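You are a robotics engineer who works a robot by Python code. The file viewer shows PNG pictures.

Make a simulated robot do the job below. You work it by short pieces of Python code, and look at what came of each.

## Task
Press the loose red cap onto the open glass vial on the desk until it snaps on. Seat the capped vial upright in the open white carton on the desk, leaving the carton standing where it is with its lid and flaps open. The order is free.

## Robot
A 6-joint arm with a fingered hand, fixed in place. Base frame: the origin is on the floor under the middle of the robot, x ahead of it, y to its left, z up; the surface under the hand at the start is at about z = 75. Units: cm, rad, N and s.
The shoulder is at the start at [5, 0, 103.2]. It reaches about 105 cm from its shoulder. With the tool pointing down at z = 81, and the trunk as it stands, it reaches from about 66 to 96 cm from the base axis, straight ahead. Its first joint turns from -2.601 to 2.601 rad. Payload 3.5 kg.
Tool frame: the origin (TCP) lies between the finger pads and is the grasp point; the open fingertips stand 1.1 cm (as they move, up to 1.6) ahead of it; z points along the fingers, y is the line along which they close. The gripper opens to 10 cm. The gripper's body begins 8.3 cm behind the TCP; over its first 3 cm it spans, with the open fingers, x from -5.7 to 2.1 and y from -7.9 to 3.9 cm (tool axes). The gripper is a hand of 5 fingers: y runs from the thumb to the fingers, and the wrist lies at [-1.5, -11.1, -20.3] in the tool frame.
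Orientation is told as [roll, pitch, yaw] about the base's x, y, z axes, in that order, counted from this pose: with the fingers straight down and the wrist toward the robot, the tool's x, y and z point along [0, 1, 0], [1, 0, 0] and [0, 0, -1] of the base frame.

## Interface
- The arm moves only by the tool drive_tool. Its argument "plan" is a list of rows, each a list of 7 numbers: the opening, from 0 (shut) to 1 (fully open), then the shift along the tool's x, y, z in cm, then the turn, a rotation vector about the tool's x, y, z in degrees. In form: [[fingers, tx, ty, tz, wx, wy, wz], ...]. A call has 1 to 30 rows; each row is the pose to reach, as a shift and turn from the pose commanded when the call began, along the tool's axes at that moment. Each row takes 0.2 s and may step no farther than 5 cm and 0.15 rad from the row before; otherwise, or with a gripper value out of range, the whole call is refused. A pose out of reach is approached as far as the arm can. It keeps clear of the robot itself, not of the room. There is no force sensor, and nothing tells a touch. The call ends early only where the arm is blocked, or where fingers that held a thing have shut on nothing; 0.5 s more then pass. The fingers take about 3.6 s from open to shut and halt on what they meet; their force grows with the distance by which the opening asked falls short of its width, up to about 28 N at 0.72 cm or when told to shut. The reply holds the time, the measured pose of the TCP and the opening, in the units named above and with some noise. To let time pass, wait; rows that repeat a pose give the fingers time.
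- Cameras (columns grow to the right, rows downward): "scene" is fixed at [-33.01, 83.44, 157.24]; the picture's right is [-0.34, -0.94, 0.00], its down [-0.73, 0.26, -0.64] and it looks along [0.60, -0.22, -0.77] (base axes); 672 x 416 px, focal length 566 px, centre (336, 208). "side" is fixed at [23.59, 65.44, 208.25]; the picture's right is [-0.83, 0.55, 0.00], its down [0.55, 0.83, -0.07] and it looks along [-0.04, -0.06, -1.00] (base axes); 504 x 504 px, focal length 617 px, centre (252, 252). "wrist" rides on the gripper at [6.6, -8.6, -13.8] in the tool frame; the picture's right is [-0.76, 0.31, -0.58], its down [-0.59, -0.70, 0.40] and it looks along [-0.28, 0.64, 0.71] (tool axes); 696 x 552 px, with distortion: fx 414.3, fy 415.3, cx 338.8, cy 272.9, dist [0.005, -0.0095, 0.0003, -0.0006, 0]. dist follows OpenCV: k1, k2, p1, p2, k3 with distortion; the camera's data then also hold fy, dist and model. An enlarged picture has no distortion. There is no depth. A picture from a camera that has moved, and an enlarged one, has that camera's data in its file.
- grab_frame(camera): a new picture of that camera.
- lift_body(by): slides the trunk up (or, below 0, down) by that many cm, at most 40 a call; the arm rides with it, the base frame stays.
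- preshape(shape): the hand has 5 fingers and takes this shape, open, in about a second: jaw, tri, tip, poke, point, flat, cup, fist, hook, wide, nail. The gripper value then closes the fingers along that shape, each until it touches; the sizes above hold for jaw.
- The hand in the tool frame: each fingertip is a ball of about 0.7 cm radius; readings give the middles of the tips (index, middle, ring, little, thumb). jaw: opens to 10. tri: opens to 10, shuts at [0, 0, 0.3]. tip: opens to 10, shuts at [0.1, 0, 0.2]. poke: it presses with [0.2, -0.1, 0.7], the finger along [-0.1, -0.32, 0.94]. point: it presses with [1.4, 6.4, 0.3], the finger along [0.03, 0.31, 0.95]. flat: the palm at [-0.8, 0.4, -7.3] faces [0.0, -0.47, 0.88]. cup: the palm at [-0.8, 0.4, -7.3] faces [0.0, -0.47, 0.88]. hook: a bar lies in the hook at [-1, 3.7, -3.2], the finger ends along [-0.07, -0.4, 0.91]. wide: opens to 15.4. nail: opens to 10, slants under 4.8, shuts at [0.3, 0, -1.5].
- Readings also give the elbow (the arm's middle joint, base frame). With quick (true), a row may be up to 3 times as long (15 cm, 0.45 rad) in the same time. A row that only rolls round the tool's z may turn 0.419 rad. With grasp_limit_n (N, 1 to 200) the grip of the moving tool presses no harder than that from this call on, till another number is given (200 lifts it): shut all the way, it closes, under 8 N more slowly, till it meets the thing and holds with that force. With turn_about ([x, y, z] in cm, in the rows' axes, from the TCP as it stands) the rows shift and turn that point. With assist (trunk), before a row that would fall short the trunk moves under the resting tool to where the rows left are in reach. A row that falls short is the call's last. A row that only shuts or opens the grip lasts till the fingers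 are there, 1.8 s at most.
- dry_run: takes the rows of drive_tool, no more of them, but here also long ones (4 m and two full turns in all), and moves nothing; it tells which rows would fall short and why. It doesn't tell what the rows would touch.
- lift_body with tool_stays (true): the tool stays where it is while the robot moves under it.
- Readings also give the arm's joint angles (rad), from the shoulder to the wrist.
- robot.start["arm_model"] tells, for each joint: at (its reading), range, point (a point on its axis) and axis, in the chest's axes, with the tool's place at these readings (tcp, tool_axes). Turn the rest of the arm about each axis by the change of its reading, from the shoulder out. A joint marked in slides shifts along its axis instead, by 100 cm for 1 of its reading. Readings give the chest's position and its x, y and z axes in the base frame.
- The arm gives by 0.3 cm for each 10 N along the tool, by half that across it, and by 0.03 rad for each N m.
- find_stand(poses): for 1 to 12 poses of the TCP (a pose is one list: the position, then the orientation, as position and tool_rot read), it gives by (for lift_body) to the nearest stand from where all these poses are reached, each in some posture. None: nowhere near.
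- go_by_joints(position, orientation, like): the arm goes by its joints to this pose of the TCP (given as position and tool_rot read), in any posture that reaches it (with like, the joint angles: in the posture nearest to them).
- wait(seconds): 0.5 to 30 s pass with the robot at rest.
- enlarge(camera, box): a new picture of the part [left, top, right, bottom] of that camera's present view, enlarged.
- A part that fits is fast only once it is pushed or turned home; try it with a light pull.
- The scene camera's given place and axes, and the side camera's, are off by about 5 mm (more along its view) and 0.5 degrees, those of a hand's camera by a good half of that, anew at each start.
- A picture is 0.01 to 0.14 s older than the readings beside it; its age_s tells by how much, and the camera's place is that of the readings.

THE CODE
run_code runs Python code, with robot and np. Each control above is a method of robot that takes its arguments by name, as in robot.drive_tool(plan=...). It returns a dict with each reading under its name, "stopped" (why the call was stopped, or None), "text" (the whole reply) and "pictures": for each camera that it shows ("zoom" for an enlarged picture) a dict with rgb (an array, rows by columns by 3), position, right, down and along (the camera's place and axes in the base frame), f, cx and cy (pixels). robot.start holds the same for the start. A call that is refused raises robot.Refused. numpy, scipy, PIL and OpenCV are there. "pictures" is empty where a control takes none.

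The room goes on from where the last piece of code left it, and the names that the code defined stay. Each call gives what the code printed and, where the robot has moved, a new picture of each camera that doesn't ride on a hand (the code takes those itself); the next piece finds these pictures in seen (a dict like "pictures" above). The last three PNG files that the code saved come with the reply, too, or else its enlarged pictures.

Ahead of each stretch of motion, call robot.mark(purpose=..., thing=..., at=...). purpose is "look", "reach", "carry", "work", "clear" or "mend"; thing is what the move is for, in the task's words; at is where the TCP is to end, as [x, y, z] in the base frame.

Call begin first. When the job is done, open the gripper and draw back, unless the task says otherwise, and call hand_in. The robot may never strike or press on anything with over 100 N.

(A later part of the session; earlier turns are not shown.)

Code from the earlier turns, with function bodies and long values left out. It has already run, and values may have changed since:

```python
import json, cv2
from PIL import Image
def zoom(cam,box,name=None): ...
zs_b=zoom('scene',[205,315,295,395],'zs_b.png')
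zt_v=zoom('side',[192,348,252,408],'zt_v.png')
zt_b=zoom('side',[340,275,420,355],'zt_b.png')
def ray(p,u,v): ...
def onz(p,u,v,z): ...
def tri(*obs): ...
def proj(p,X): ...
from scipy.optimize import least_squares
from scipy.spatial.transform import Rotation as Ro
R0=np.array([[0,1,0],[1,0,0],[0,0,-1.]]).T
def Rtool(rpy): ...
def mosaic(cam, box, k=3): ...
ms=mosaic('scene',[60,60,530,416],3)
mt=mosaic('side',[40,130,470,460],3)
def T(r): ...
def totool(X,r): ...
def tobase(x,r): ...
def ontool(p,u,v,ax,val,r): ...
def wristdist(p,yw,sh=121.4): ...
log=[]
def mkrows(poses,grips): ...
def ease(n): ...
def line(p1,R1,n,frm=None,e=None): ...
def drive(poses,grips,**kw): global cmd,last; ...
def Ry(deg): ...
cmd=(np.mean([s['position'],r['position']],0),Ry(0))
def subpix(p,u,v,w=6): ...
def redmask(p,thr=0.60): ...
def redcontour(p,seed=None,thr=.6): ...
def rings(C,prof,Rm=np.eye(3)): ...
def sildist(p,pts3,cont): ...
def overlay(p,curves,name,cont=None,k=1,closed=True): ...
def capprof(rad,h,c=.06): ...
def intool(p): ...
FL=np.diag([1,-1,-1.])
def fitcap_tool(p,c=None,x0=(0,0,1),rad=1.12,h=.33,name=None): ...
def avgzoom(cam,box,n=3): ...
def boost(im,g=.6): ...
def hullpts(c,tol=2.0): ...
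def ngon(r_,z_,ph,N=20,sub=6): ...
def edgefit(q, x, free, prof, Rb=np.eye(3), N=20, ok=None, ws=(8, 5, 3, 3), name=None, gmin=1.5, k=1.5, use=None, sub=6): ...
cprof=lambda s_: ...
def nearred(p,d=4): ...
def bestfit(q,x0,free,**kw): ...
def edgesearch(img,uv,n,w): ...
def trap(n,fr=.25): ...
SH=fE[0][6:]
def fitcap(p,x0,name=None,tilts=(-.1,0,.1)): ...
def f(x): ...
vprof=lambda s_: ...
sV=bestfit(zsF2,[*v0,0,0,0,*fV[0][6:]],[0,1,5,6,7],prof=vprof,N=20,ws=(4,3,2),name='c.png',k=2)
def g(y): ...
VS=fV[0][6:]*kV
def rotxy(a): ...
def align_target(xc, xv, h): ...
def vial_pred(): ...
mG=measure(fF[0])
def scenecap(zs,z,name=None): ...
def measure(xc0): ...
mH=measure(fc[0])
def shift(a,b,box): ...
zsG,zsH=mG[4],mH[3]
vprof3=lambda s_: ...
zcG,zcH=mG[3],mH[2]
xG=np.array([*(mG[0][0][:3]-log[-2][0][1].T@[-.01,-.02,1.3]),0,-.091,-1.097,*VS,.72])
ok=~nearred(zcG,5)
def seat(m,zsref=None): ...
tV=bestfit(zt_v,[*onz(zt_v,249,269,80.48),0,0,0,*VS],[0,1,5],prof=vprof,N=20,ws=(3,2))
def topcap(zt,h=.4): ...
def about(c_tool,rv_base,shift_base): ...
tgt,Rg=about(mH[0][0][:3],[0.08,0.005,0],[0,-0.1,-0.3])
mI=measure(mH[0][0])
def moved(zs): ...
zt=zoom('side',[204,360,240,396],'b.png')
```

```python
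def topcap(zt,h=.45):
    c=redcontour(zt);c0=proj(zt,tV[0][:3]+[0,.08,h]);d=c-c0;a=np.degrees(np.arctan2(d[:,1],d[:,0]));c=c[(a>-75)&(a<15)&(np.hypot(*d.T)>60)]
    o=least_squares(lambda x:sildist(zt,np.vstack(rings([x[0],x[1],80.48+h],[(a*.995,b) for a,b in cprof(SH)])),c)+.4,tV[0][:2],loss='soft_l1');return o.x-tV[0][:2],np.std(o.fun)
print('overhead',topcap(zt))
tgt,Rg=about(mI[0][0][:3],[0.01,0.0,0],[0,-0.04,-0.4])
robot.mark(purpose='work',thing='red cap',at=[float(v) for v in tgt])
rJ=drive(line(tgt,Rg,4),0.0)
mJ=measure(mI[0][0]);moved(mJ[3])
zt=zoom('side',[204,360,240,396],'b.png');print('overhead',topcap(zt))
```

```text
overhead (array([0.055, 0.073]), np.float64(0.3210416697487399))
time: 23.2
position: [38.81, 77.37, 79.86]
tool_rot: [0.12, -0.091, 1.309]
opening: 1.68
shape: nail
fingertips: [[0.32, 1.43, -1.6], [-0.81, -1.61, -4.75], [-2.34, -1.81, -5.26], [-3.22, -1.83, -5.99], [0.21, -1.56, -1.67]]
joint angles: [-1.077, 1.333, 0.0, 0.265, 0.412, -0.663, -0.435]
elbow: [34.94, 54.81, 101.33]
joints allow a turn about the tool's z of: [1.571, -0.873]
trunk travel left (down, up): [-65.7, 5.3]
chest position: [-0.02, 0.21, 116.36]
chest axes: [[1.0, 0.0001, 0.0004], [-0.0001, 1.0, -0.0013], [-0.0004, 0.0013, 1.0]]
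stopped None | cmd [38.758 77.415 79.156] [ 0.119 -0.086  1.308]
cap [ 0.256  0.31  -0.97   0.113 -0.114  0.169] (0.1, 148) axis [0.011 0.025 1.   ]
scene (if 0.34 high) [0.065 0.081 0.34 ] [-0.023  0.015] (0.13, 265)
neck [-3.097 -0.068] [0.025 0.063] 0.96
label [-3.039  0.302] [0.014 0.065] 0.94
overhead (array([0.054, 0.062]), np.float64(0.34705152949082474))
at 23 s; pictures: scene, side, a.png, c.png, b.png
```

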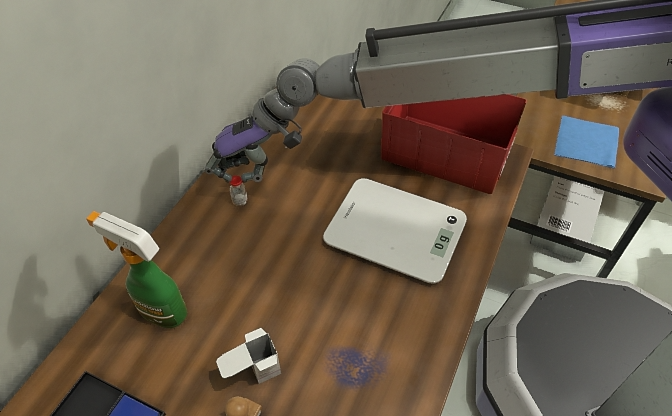

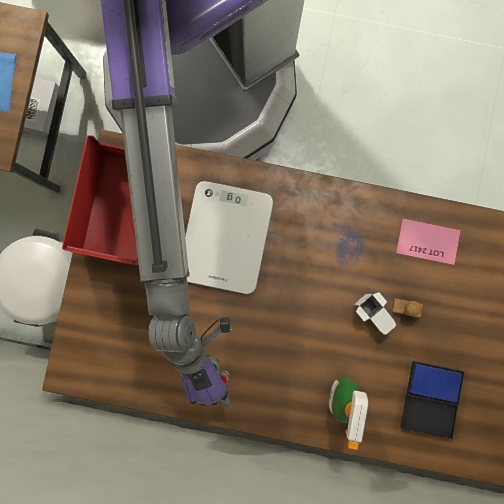

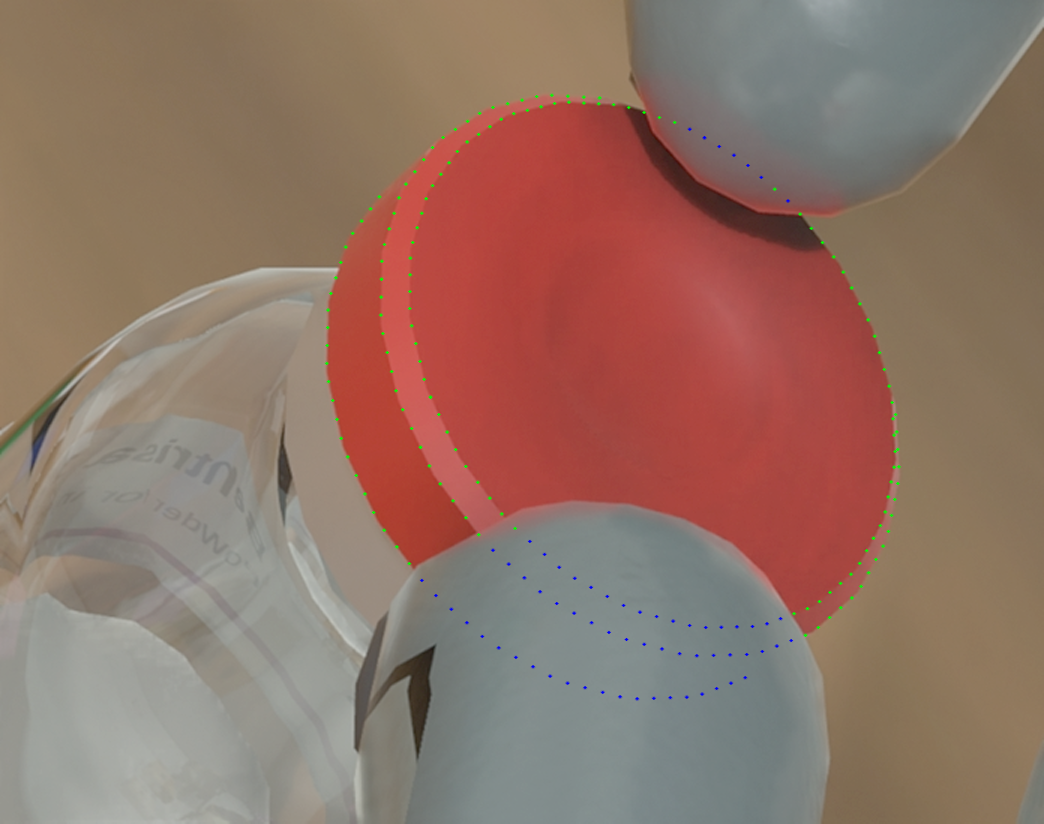

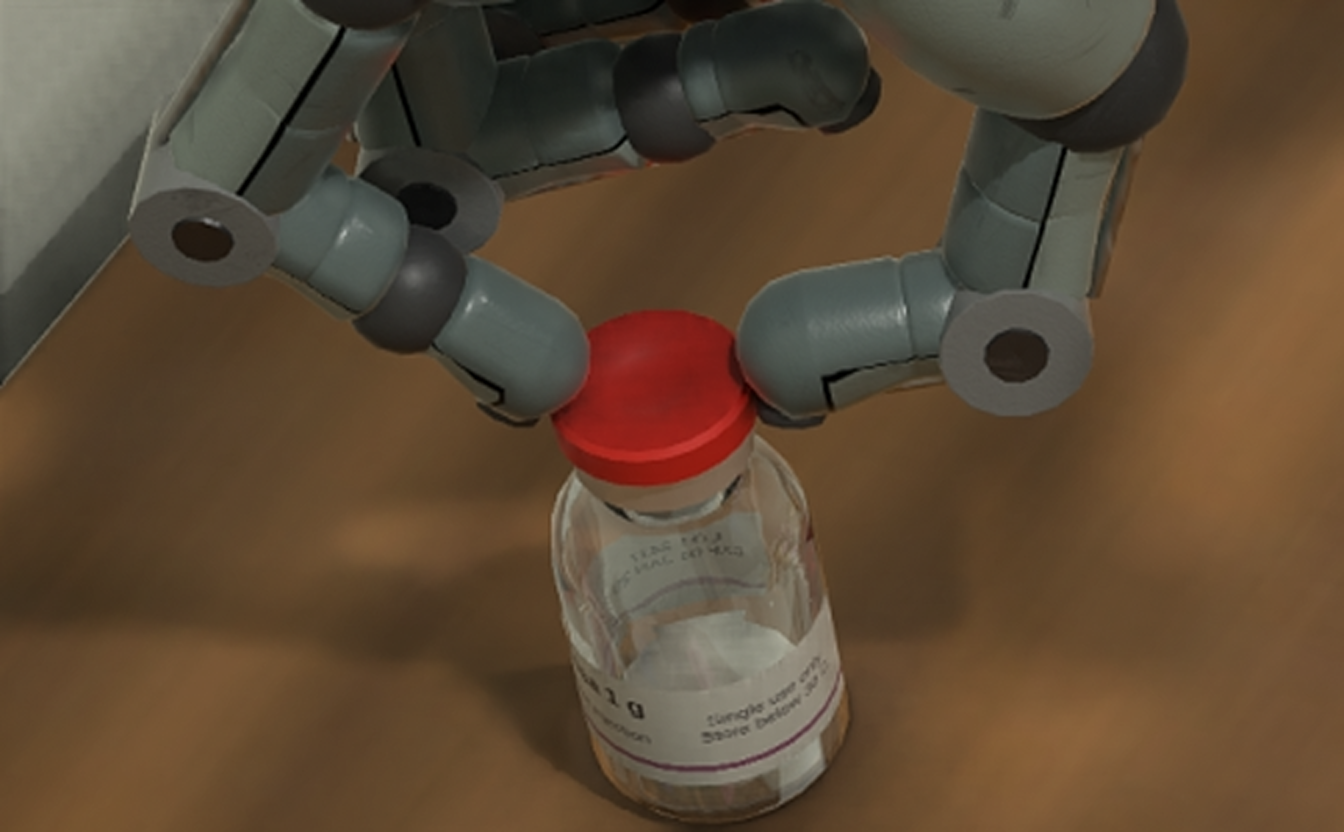

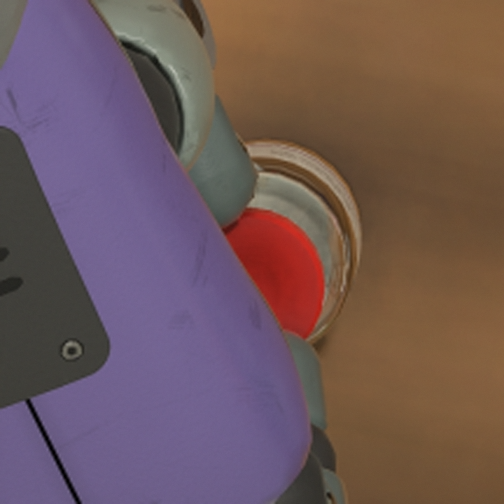

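```python
tgt,Rg=about(mJ[0][0][:3],[0.04,-0.005,0],[-0.02,-0.02,-0.3])
robot.mark(purpose='work',thing='red cap',at=[float(v) for v in tgt])
rK=drive(line(tgt,Rg,3),0.0)
mK=measure(mJ[0][0]);moved(mK[3])
zt=zoom('side',[204,360,240,396],'b.png');print('overhead',topcap(zt,.34))
```

```text
time: 24.0
position: [38.88, 77.49, 79.7]
tool_rot: [0.122, -0.131, 1.309]
opening: 1.72
shape: nail
fingertips: [[0.32, 1.43, -1.6], [-0.81, -1.61, -4.75], [-2.34, -1.81, -5.26], [-3.22, -1.83, -5.99], [0.32, -1.44, -1.55]]
joint angles: [-1.075, 1.321, 0.0, 0.262, 0.457, -0.621, -0.476]
elbow: [34.47, 54.65, 100.78]
joints allow a turn about the tool's z of: [1.571, -0.873]
trunk travel left (down, up): [-65.7, 5.3]
chest position: [0.08, 0.11, 116.4]
chest axes: [[1.0, -0.0001, 0.0004], [0.0001, 1.0, -0.0011], [-0.0004, 0.0011, 1.0]]
stopped None | cmd [38.743 77.436 78.847] [ 0.125 -0.126  1.307]
cap [ 0.279  0.274 -1.134  0.181 -0.128  0.153] (0.09, 140) axis [0.01  0.055 0.998]
scene (if 0.34 high) [-0.006  0.051  0.34 ] [-0.053  0.008] (0.12, 251)
neck [-0.786  1.212] [-0.029  0.025] 0.93
label [-1.787  0.934] [-0.014  0.043] 0.96
overhead (array([-0.017,  0.021]), np.float64(0.4095862216576005))
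at 24 s; pictures: scene, side, a.png, c.png, b.png
```

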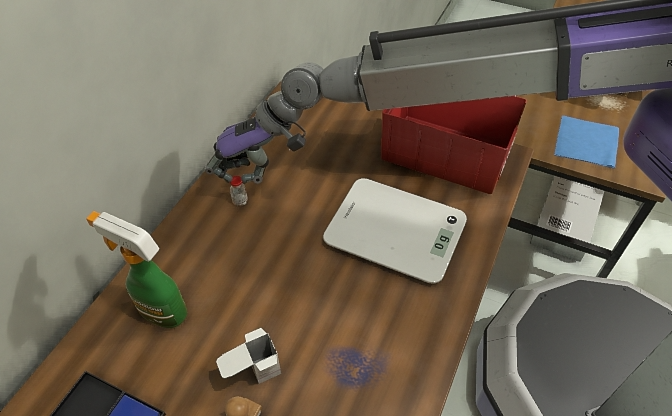

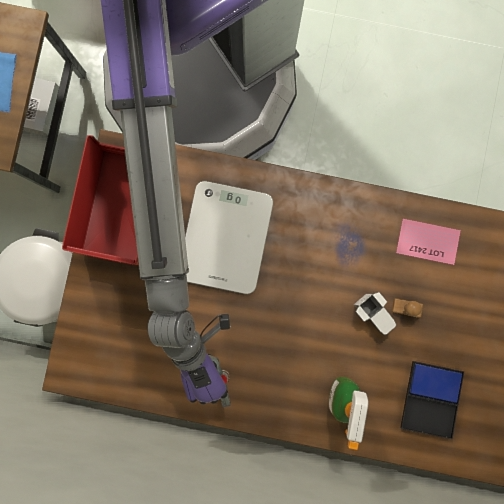

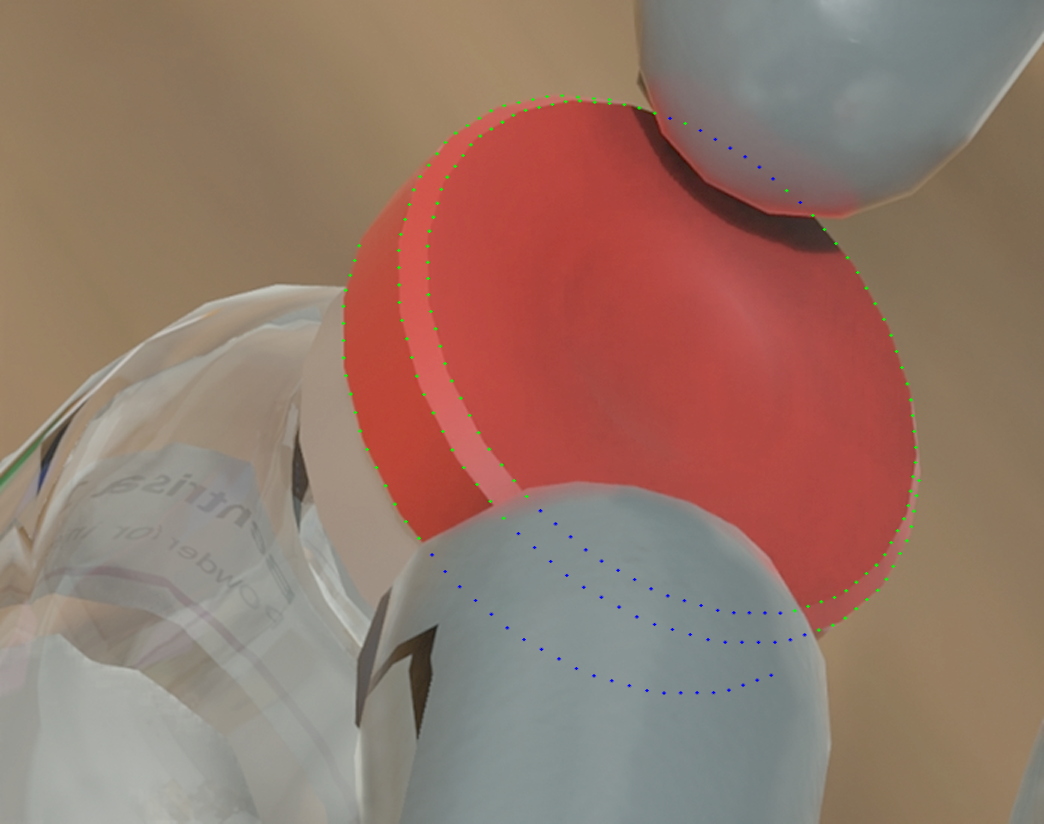

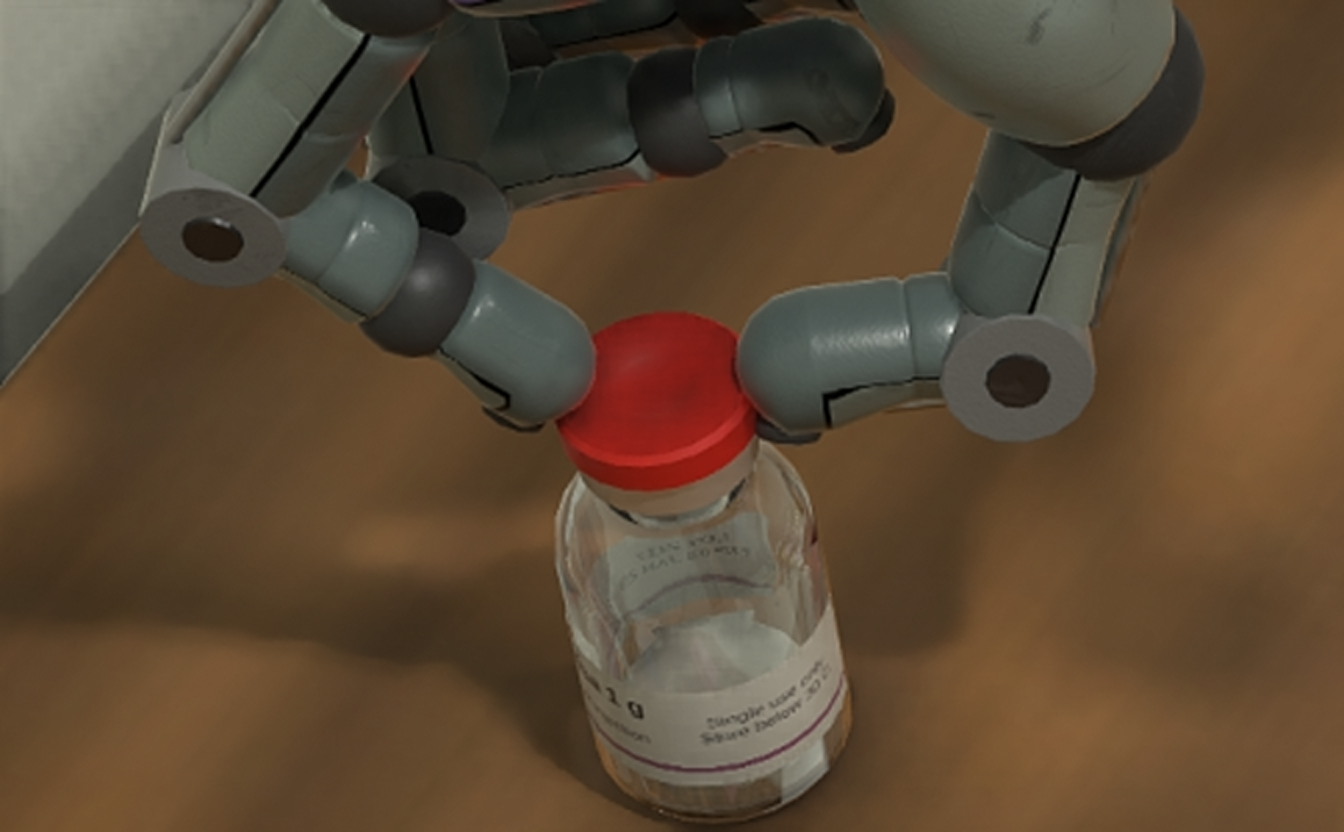

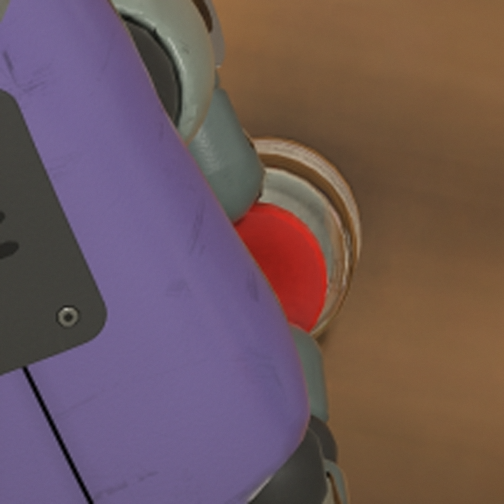

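```python
RG=log[-4][0][1];print(Ro.from_matrix(RG@R0.T).as_euler('xyz'))
Rg=Ro.from_rotvec([.03,0,0]).as_matrix()@RG;tgt=np.array([38.75,77.50,79.92])
robot.mark(purpose='work',thing='red cap',at=[float(v) for v in tgt])
rL=drive(line(tgt,Rg,6),0.0)
mL=measure(mH[0][0]);moved(mL[3])
zt=zoom('side',[204,360,240,396],'b.png');print('overhead',topcap(zt,.34))
```

```text
[ 0.091 -0.     1.309]
time: 25.5
position: [38.89, 77.48, 80.05]
tool_rot: [0.103, -0.029, 1.309]
opening: 1.42
shape: nail
fingertips: [[0.33, 1.38, -1.5], [-0.81, -1.61, -4.75], [-2.34, -1.81, -5.26], [-3.22, -1.83, -5.99], [0.29, -1.63, -1.49]]
joint angles: [-1.087, 1.351, 0.0, 0.274, 0.333, -0.728, -0.368]
elbow: [34.44, 56.58, 102.29]
joints allow a turn about the tool's z of: [1.396, -0.698]
trunk travel left (down, up): [-65.7, 5.3]
chest position: [0.07, 0.26, 116.41]
chest axes: [[1.0, 0.0, -0.0002], [0.0, 1.0, -0.0023], [0.0002, 0.0023, 1.0]]
stopped None | cmd [38.75 77.5  79.92] [ 0.099 -0.029  1.309]
cap [ 0.297  0.195 -0.939  0.158 -0.107  0.117] (0.09, 142) axis [0.025 0.126 0.992]
scene (if 0.34 high) [0.094 0.132 0.34 ] [-0.13   0.031] (0.13, 247)
neck [ 2.12  -1.449] [ 0.026 -0.054] 0.65
label [13.454 -3.055] [-0.012 -0.298] 0.93
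overhead (array([-0.018,  0.12 ]), np.float64(0.3920590975080222))
at 25 s; pictures: scene, side, a.png, c.png, b.png
```

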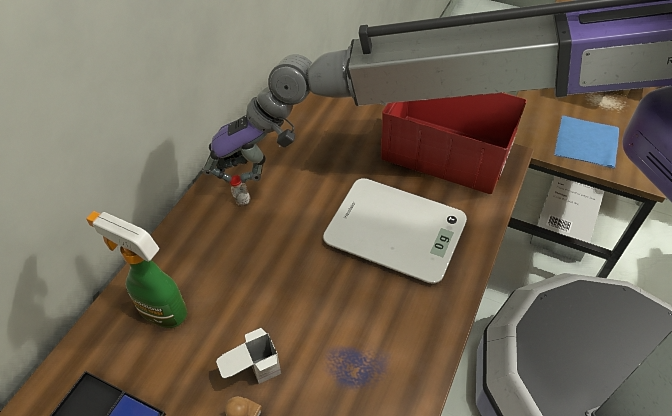

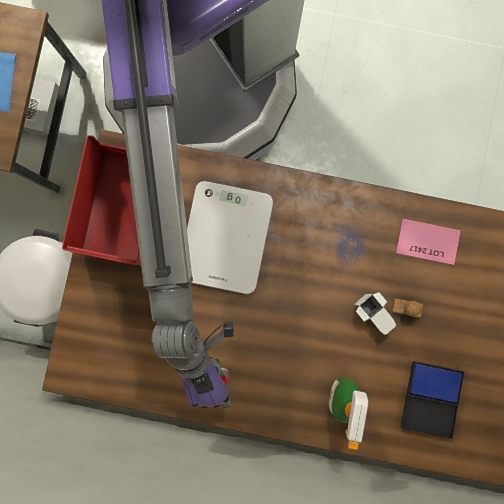

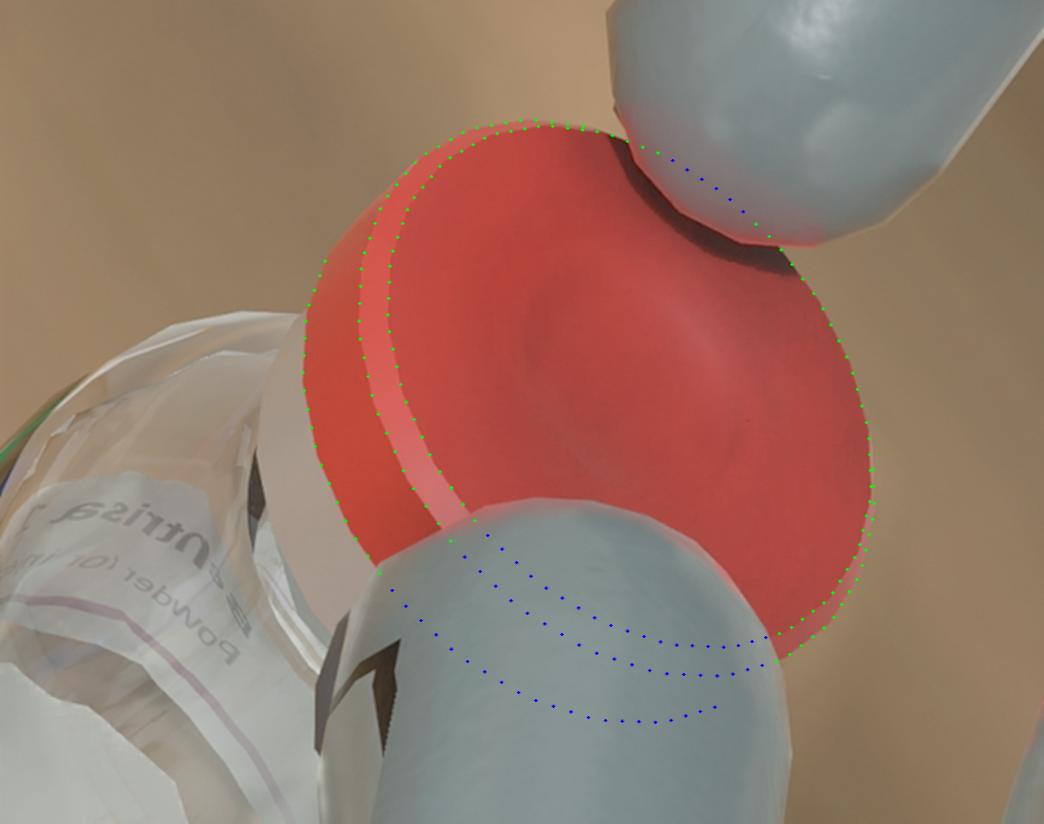

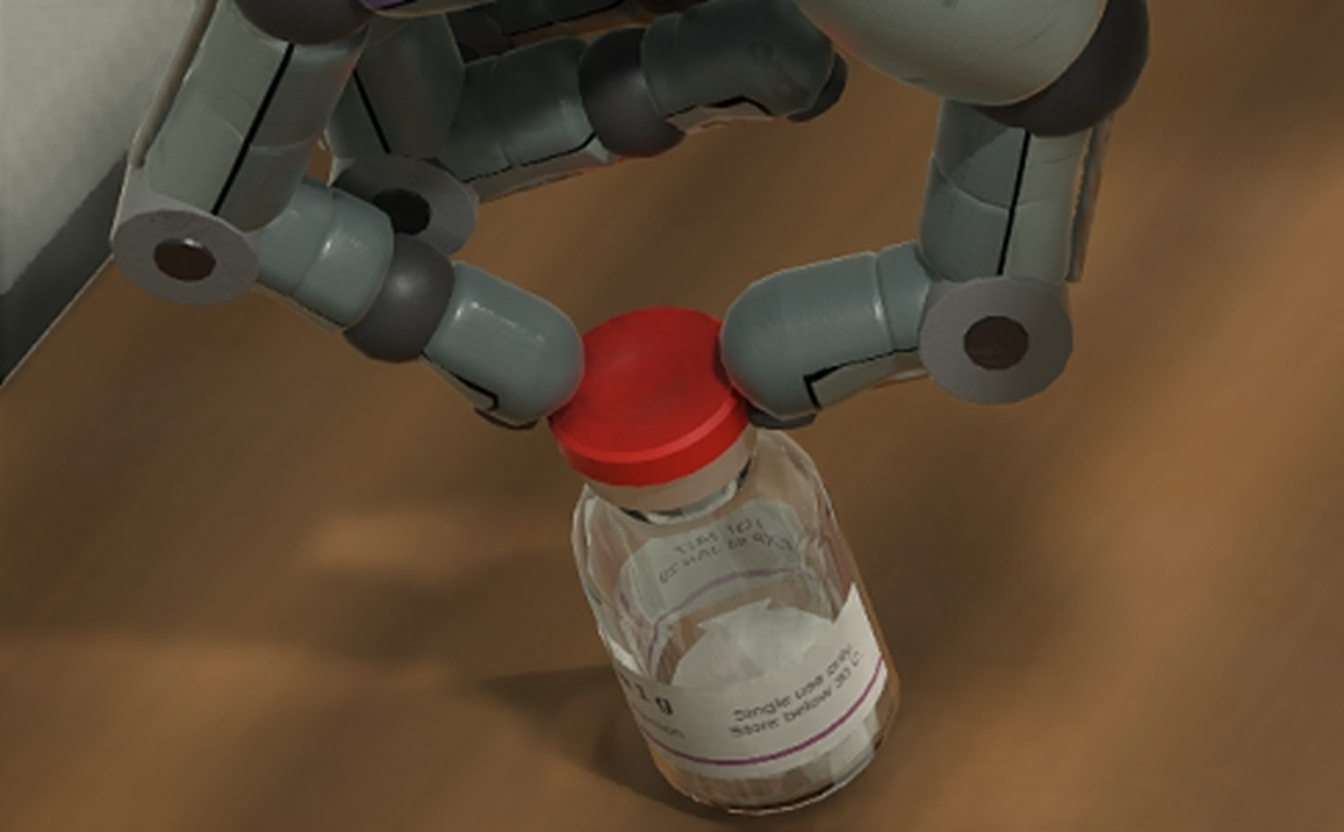

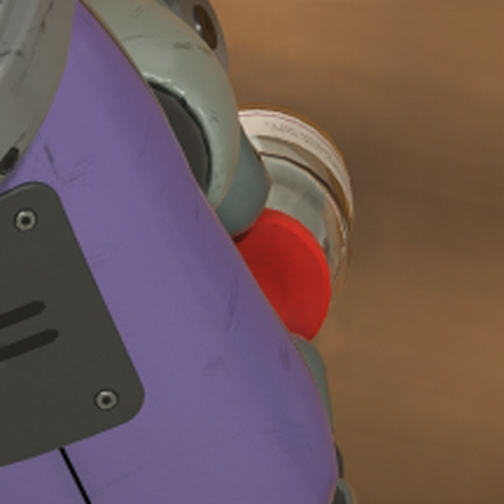

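```python
xc=mL[0][0]
Rg=Ry(76)@rotxy(xc[3:5]).T
Cb=cmd[0]+cmd[1]@xc[:3]
tgt=Cb+[0,0,2.2]-Rg@xc[:3]
robot.mark(purpose='work',thing='red cap',at=[float(v) for v in tgt])
rM=drive(line(tgt,Rg,6),0.0)
zcM=avgzoom('wrist',[288,308,384,384],2);fM=fitcap(zcM,xc,'a.png');print(fM[:3],cmd[1]@rotxy(fM[0][3:5])@FL[:,2])
zsM=avgzoom('scene',[208,150,266,212],4);Image.fromarray(cv2.resize(zsM['rgb'],None,fx=2,fy=2,interpolation=cv2.INTER_CUBIC)).save('c.png')
for nm,a,b in [('flap+x near',(393,67),(102,230)),('flap+x far',(309,103),(153,290)),('flap-x near',(475,252),(246,110)),('flap-x far',(388,290),(297,169)),('lid1',(192,207),(258,357)),('lid2',(235,319),(342,290)),('lidtip1',(161,244),(291,373)),('lidtip2',(191,323),(351,324))]:
    print(nm,tri((zs_b,*a),(zt_b,*b)))
print('nozzle',tri((ms,95,470),(mt,940,950)),'head back',tri((ms,280,580),(mt,960,787)),'bottle base',onz(mt,895,750,75),'stamp',tri((ms,532,1043),(mt,1120,536)))
```

```text
time: 26.9
position: [38.85, 77.6, 82.14]
tool_rot: [0.109, -0.154, 1.316]
opening: 1.41
shape: nail
fingertips: [[0.33, 1.38, -1.5], [-0.81, -1.61, -4.75], [-2.34, -1.81, -5.26], [-3.22, -1.83, -5.99], [0.2, -1.51, -1.54]]
joint angles: [-1.075, 1.351, 0.0, 0.251, 0.454, -0.625, -0.483]
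elbow: [34.22, 54.35, 102.7]
joints allow a turn about the tool's z of: [1.745, -0.873]
trunk travel left (down, up): [-65.7, 5.3]
chest position: [0.07, 0.26, 116.41]
chest axes: [[1.0, 0.0, -0.0002], [0.0, 1.0, -0.0023], [0.0002, 0.0023, 1.0]]
stopped None | cmd [38.775 77.625 82.105] [ 0.108 -0.157  1.318]
(array([ 0.299,  0.216, -0.945,  0.189, -0.109,  0.114,  1.062,  1.135,
        0.082,  1.135,  0.483]), 0.08, 139) [0.006 0.031 0.999]
flap+x near (array([ 7.869, 80.335, 81.492]), [0.07, 0.07])
flap+x far (array([ 7.581, 82.849, 81.511]), [0.07, 0.07])
flap-x near (array([ 1.767, 79.702, 81.432]), [0.05, 0.05])
flap-x far (array([ 1.482, 82.199, 81.518]), [0.06, 0.06])
lid1 (array([ 5.893, 86.628, 80.986]), [0.09, 0.09])
lid2 (array([ 2.371, 86.306, 80.924]), [0.04, 0.04])
lidtip1 (array([ 5.251, 87.687, 80.723]), [0.09, 0.09])
lidtip2 (array([ 2.729, 87.429, 80.774]), [0.06, 0.06])
nozzle (array([23.601, 98.128, 96.865]), [0.21, 0.21]) head back (array([17.099, 91.586, 93.721]), [0.16, 0.16]) bottle base [18.409 90.962 75.   ] stamp (array([-2.3  , 86.415, 80.993]), [0.08, 0.08])
at 27 s; pictures: scene, side, a.png, c.png
```

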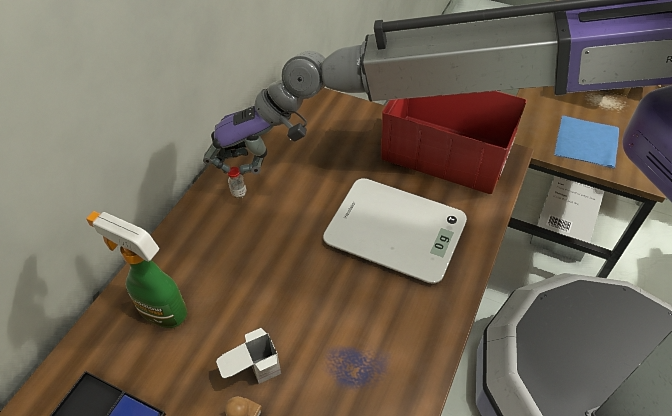

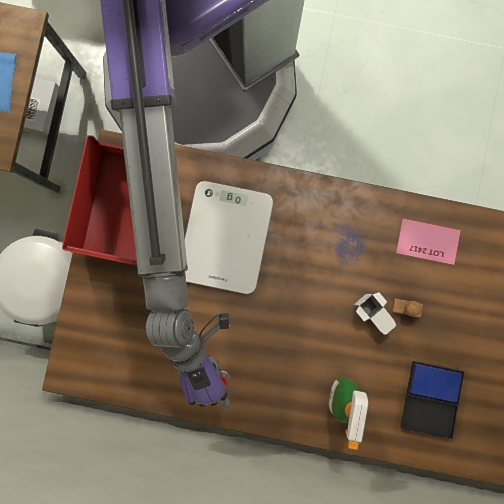

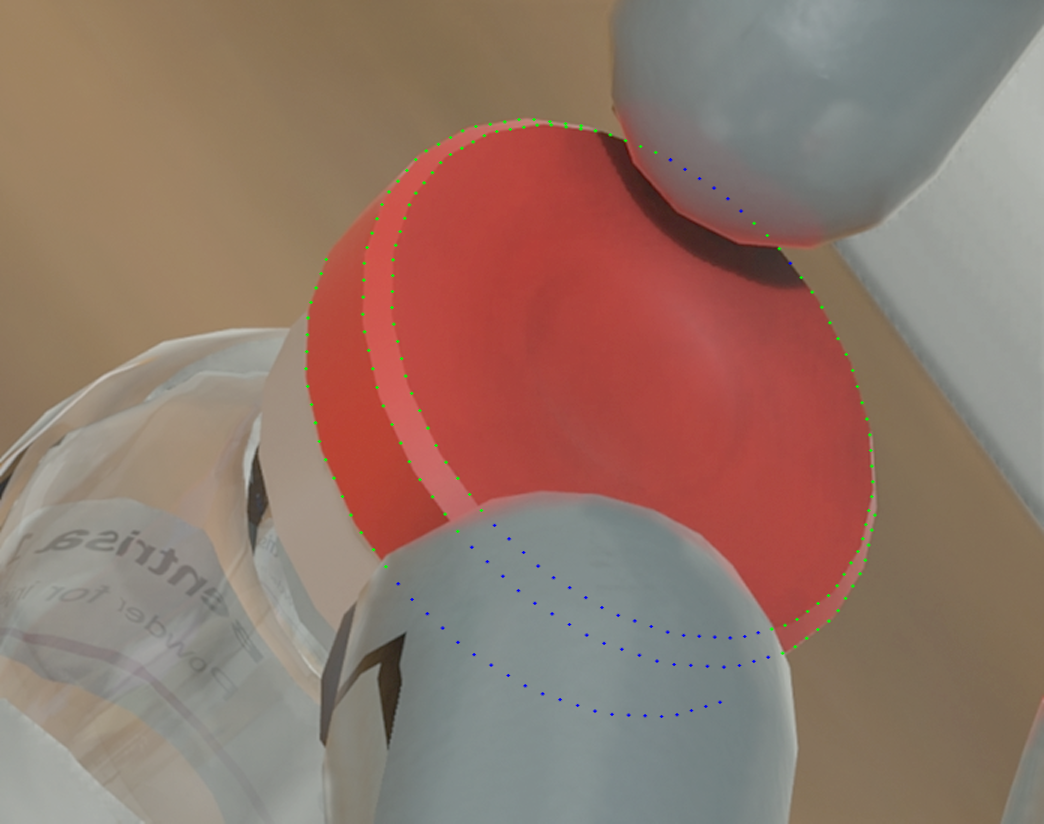

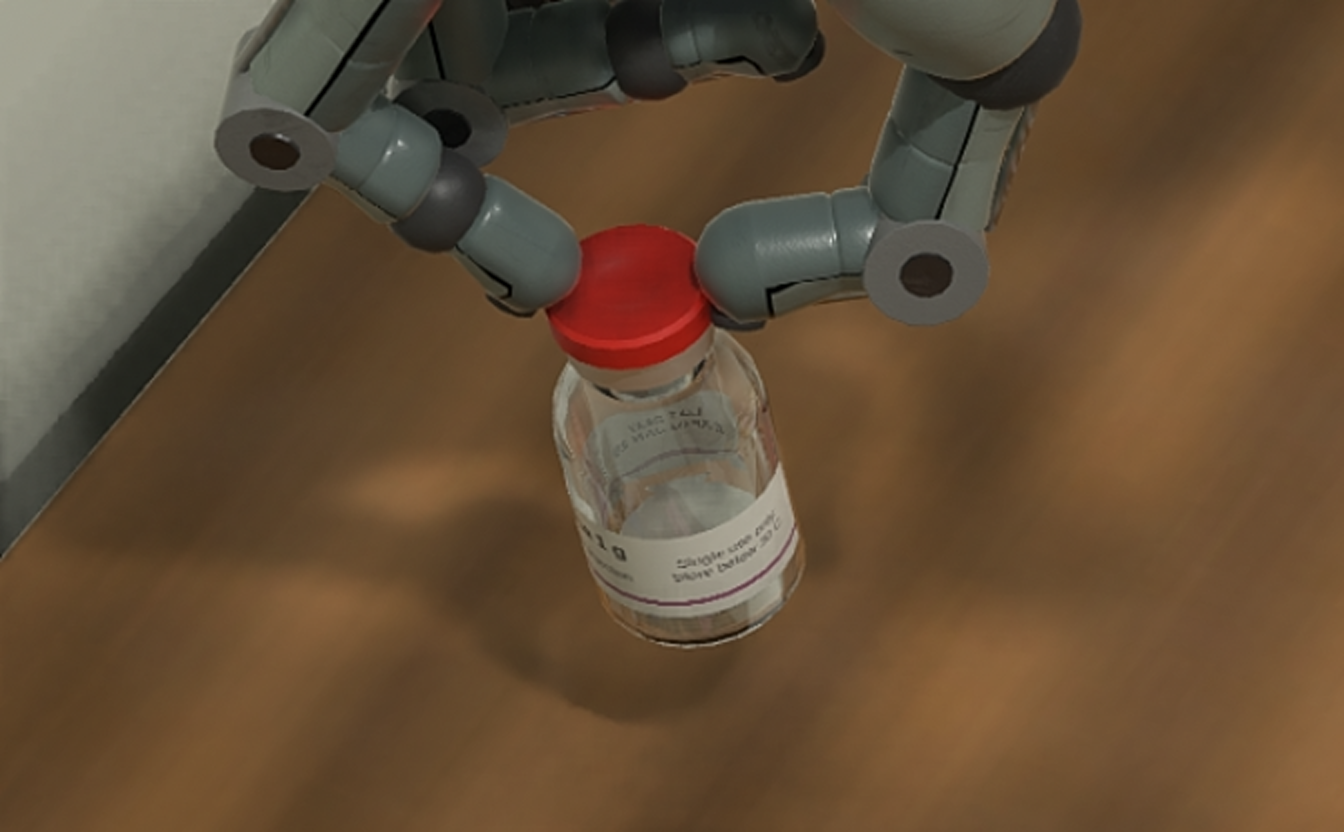

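```python
r=robot.wait(seconds=1.0);print(r['text'])
zcM2=avgzoom('wrist',[288,308,384,384],2);fM2=fitcap(zcM2,fM[0],'a.png')
np.set_printoptions(precision=4,suppress=True)
print(fM[0][:6],'\n',fM2[0][:6])
def fingers(a,b):
    print('index',shift(a,b,(400,20,470,70)),shift(a,b,(560,90,670,165)),'thumb',shift(a,b,(235,425,290,520)),shift(a,b,(505,450,545,530)))
fingers(zcM,zcM2);fingers(zcM,mL[2]);fingers(zcM,zcG)
zsM2=avgzoom('scene',[220,160,252,182],5);Image.fromarray(cv2.resize(boost(zsM2['rgb'],.7),None,fx=2,fy=2,interpolation=cv2.INTER_CUBIC)).save('c.png')
```

```text
time: 27.9
position: [38.84, 77.61, 82.1]
tool_rot: [0.109, -0.154, 1.316]
opening: 1.35
shape: nail
fingertips: [[0.33, 1.38, -1.5], [-0.81, -1.61, -4.75], [-2.34, -1.81, -5.26], [-3.22, -1.83, -5.99], [0.21, -1.56, -1.45]]
joint angles: [-1.075, 1.351, 0.0, 0.251, 0.454, -0.625, -0.483]
elbow: [34.22, 54.35, 102.7]
trunk travel left (down, up): [-65.7, 5.3]
chest position: [0.07, 0.27, 116.41]
chest axes: [[1.0, 0.0, -0.0002], [0.0, 1.0, -0.0023], [0.0002, 0.0023, 1.0]]
[ 0.2992  0.2163 -0.9454  0.1893 -0.1086  0.1144] 
 [ 0.2283  0.2086 -0.9091  0.1578 -0.1174 -0.0859]
index (array([-0.6357, -0.6388]), 1.0) (array([-0.3246, -0.3316]), 1.0) thumb (array([17.3291, 19.5783]), 0.98) (array([17.1828, 14.1986]), 0.99)
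index (array([-58.0866, 177.9114]), 0.92) (array([-48.3947, 261.9636]), 0.86) thumb (array([-3.2839,  4.0948]), 1.0) (array([-4.8669,  2.5024]), 0.86)
index (array([-78.9106, 223.7317]), 0.86) (array([-299.8568,  279.6888]), 0.85) thumb (array([-13.0702,  23.6854]), 0.99) (array([-16,  19]), 0)
at 28 s; pictures: scene, side, a.png, c.png
```

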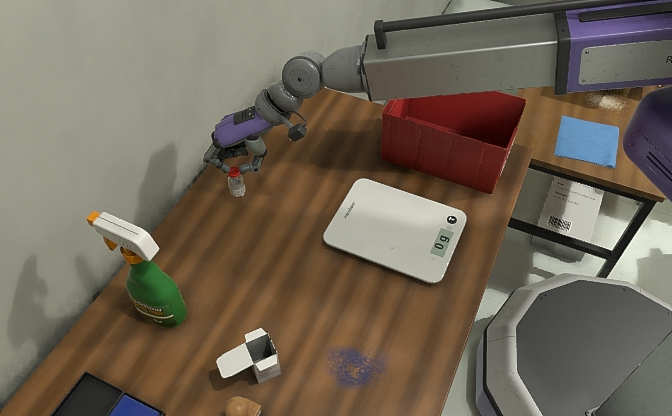

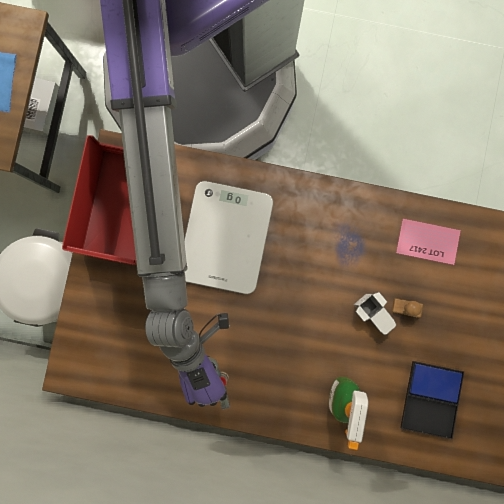

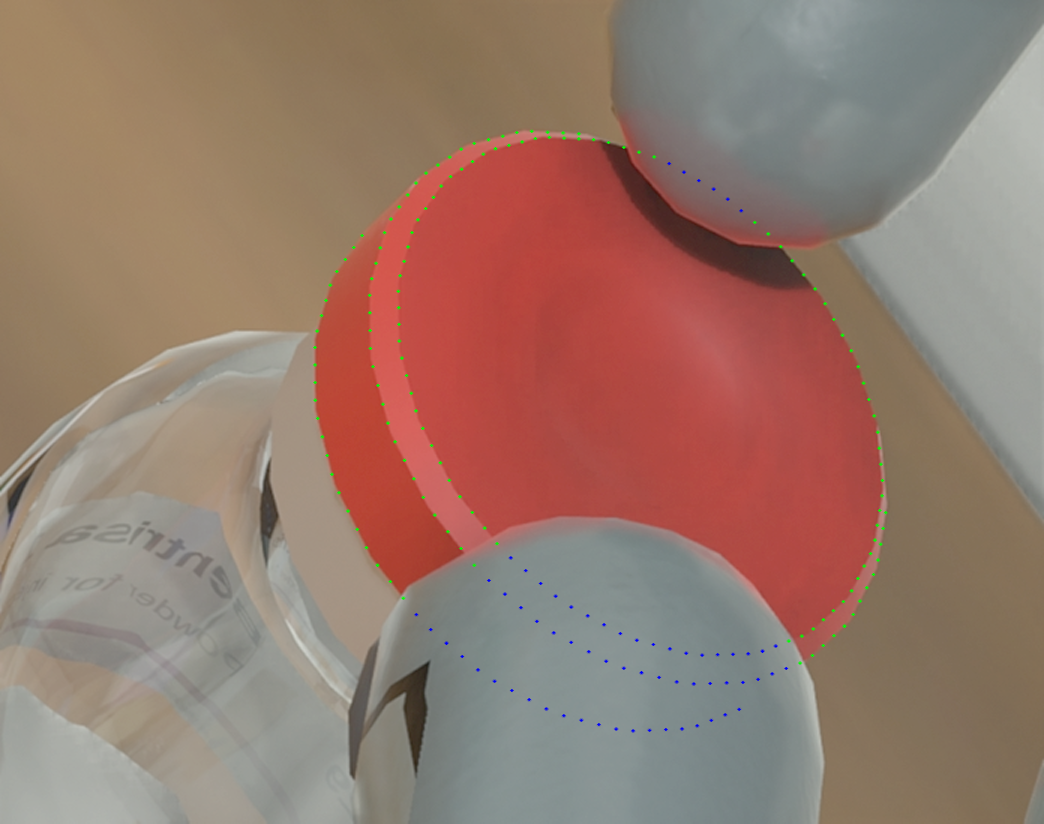

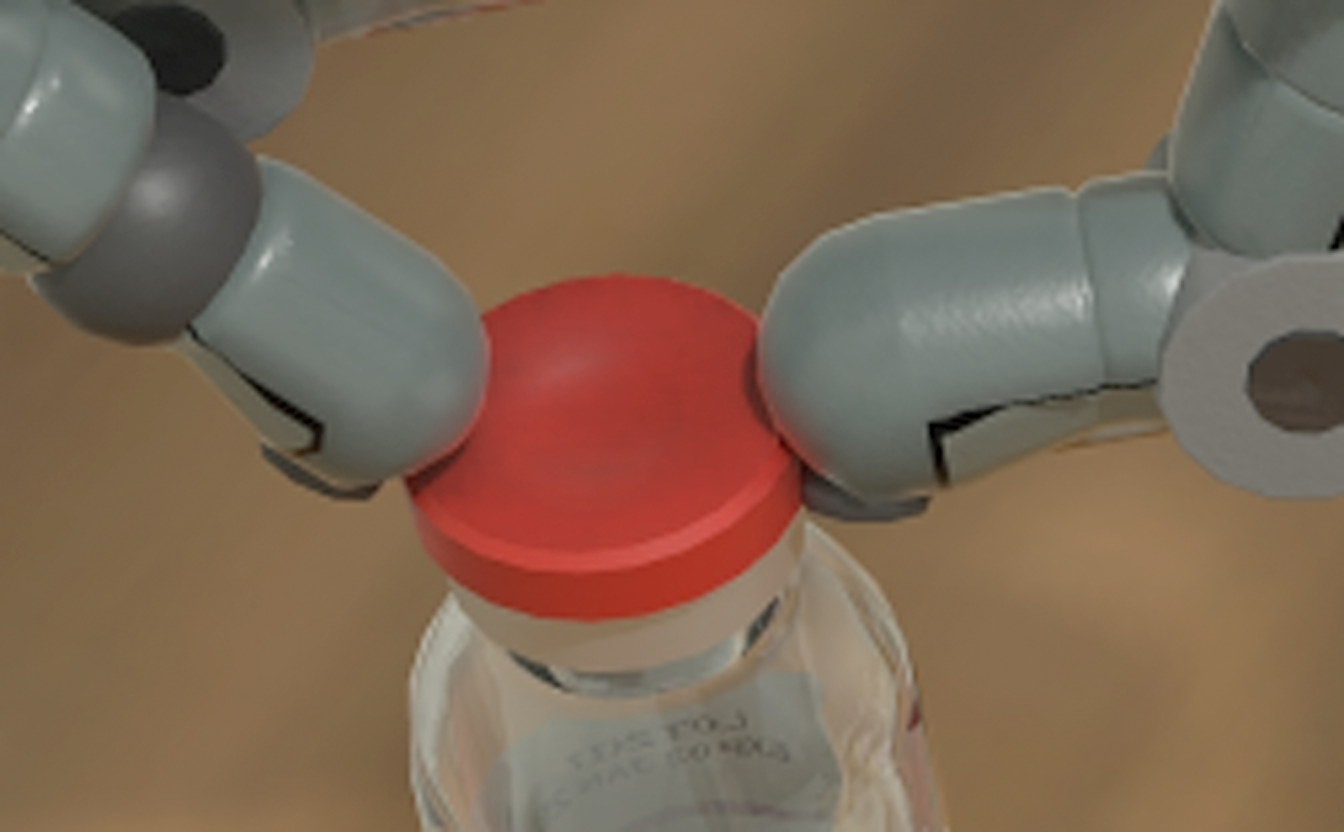

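```python
np.set_printoptions(precision=3,suppress=True)
xc=fM2[0]
Rg=Ry(90)@rotxy(xc[3:5]).T
tgt=np.array([4.75,82.0,88.8])-Rg@xc[:3]
n=15;ps=line(tgt,Rg,n);z0=cmd[0][2];tt=np.arange(1,n+1)/n;e=ease(n)
zz=z0+(tgt[2]-z0)*(0.5-0.5*np.cos(np.pi*np.minimum(1,tt/.7)))+0.8*np.sin(np.pi*tt)**2
ps=[(np.array([p[0],p[1]-1.5*np.sin(np.pi*a),z]),R) for (p,R),z,a in zip(ps,zz,e)]
q=robot.dry_run(plan=mkrows(ps,[0]*n));print(q['text'])
if 'every row' in q['text']:
    robot.mark(purpose='carry',thing='capped vial',at=[float(v) for v in tgt])
    rN=drive(ps,0.0)
    zcN=avgzoom('wrist',[288,308,384,384],2);fN=fitcap(zcN,xc);print(fN[:3],cmd[1]@rotxy(fN[0][3:5])@FL[:,2],'index edge',fN[0][2]+1.135*fN[0][3])
    zwN=avgzoom('wrist',[170,310,390,490]);Image.fromarray(cv2.resize(zwN['rgb'],None,fx=2,fy=2,interpolation=cv2.INTER_CUBIC)).save('a.png')
    zsN=avgzoom('scene',[205,295,305,390]);Image.fromarray(cv2.resize(zsN['rgb'],None,fx=2,fy=2,interpolation=cv2.INTER_CUBIC)).save('b.png')
    ztN=avgzoom('side',[345,280,405,340]);Image.fromarray(cv2.resize(ztN['rgb'],None,fx=2,fy=2,interpolation=cv2.INTER_CUBIC)).save('c.png')
```

```text
every row is in reach
fingertips at the last pose, as now bent (base frame): [[4.8, 83.0, 89.7], [6.3, 79.6, 92.2], [7.8, 79.2, 92.6], [8.8, 79.2, 93.2], [4.9, 80.1, 89.2]]
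time: 31.4
position: [4.86, 81.95, 88.03]
tool_rot: [0.118, -0.152, 1.561]
opening: 1.35
shape: nail
fingertips: [[0.33, 1.38, -1.5], [-0.81, -1.61, -4.75], [-2.34, -1.81, -5.26], [-3.22, -1.83, -5.99], [0.25, -1.46, -1.42]]
joint angles: [-1.517, 1.422, 0.0, 0.204, 0.211, -0.634, -0.131]
elbow: [8.3, 57.7, 107.69]
joints allow a turn about the tool's z of: [1.92, -1.396]
trunk travel left (down, up): [-65.7, 5.3]
chest position: [-0.03, 0.33, 116.28]
chest axes: [[1.0, 0.0, 0.0006], [0.0, 1.0, -0.0024], [-0.0006, 0.0024, 1.0]]
stopped None | cmd [ 4.869 81.939 87.849] [ 0.118 -0.157  1.561]
(array([ 0.282,  0.221, -0.923,  0.178, -0.094,  0.124,  1.062,  1.135,
        0.082,  1.135,  0.483]), 0.12, 139) [0.023 0.02  1.   ] index edge -0.7215815034156996
at 32 s; pictures: scene, side, a.png, b.png, c.png
```

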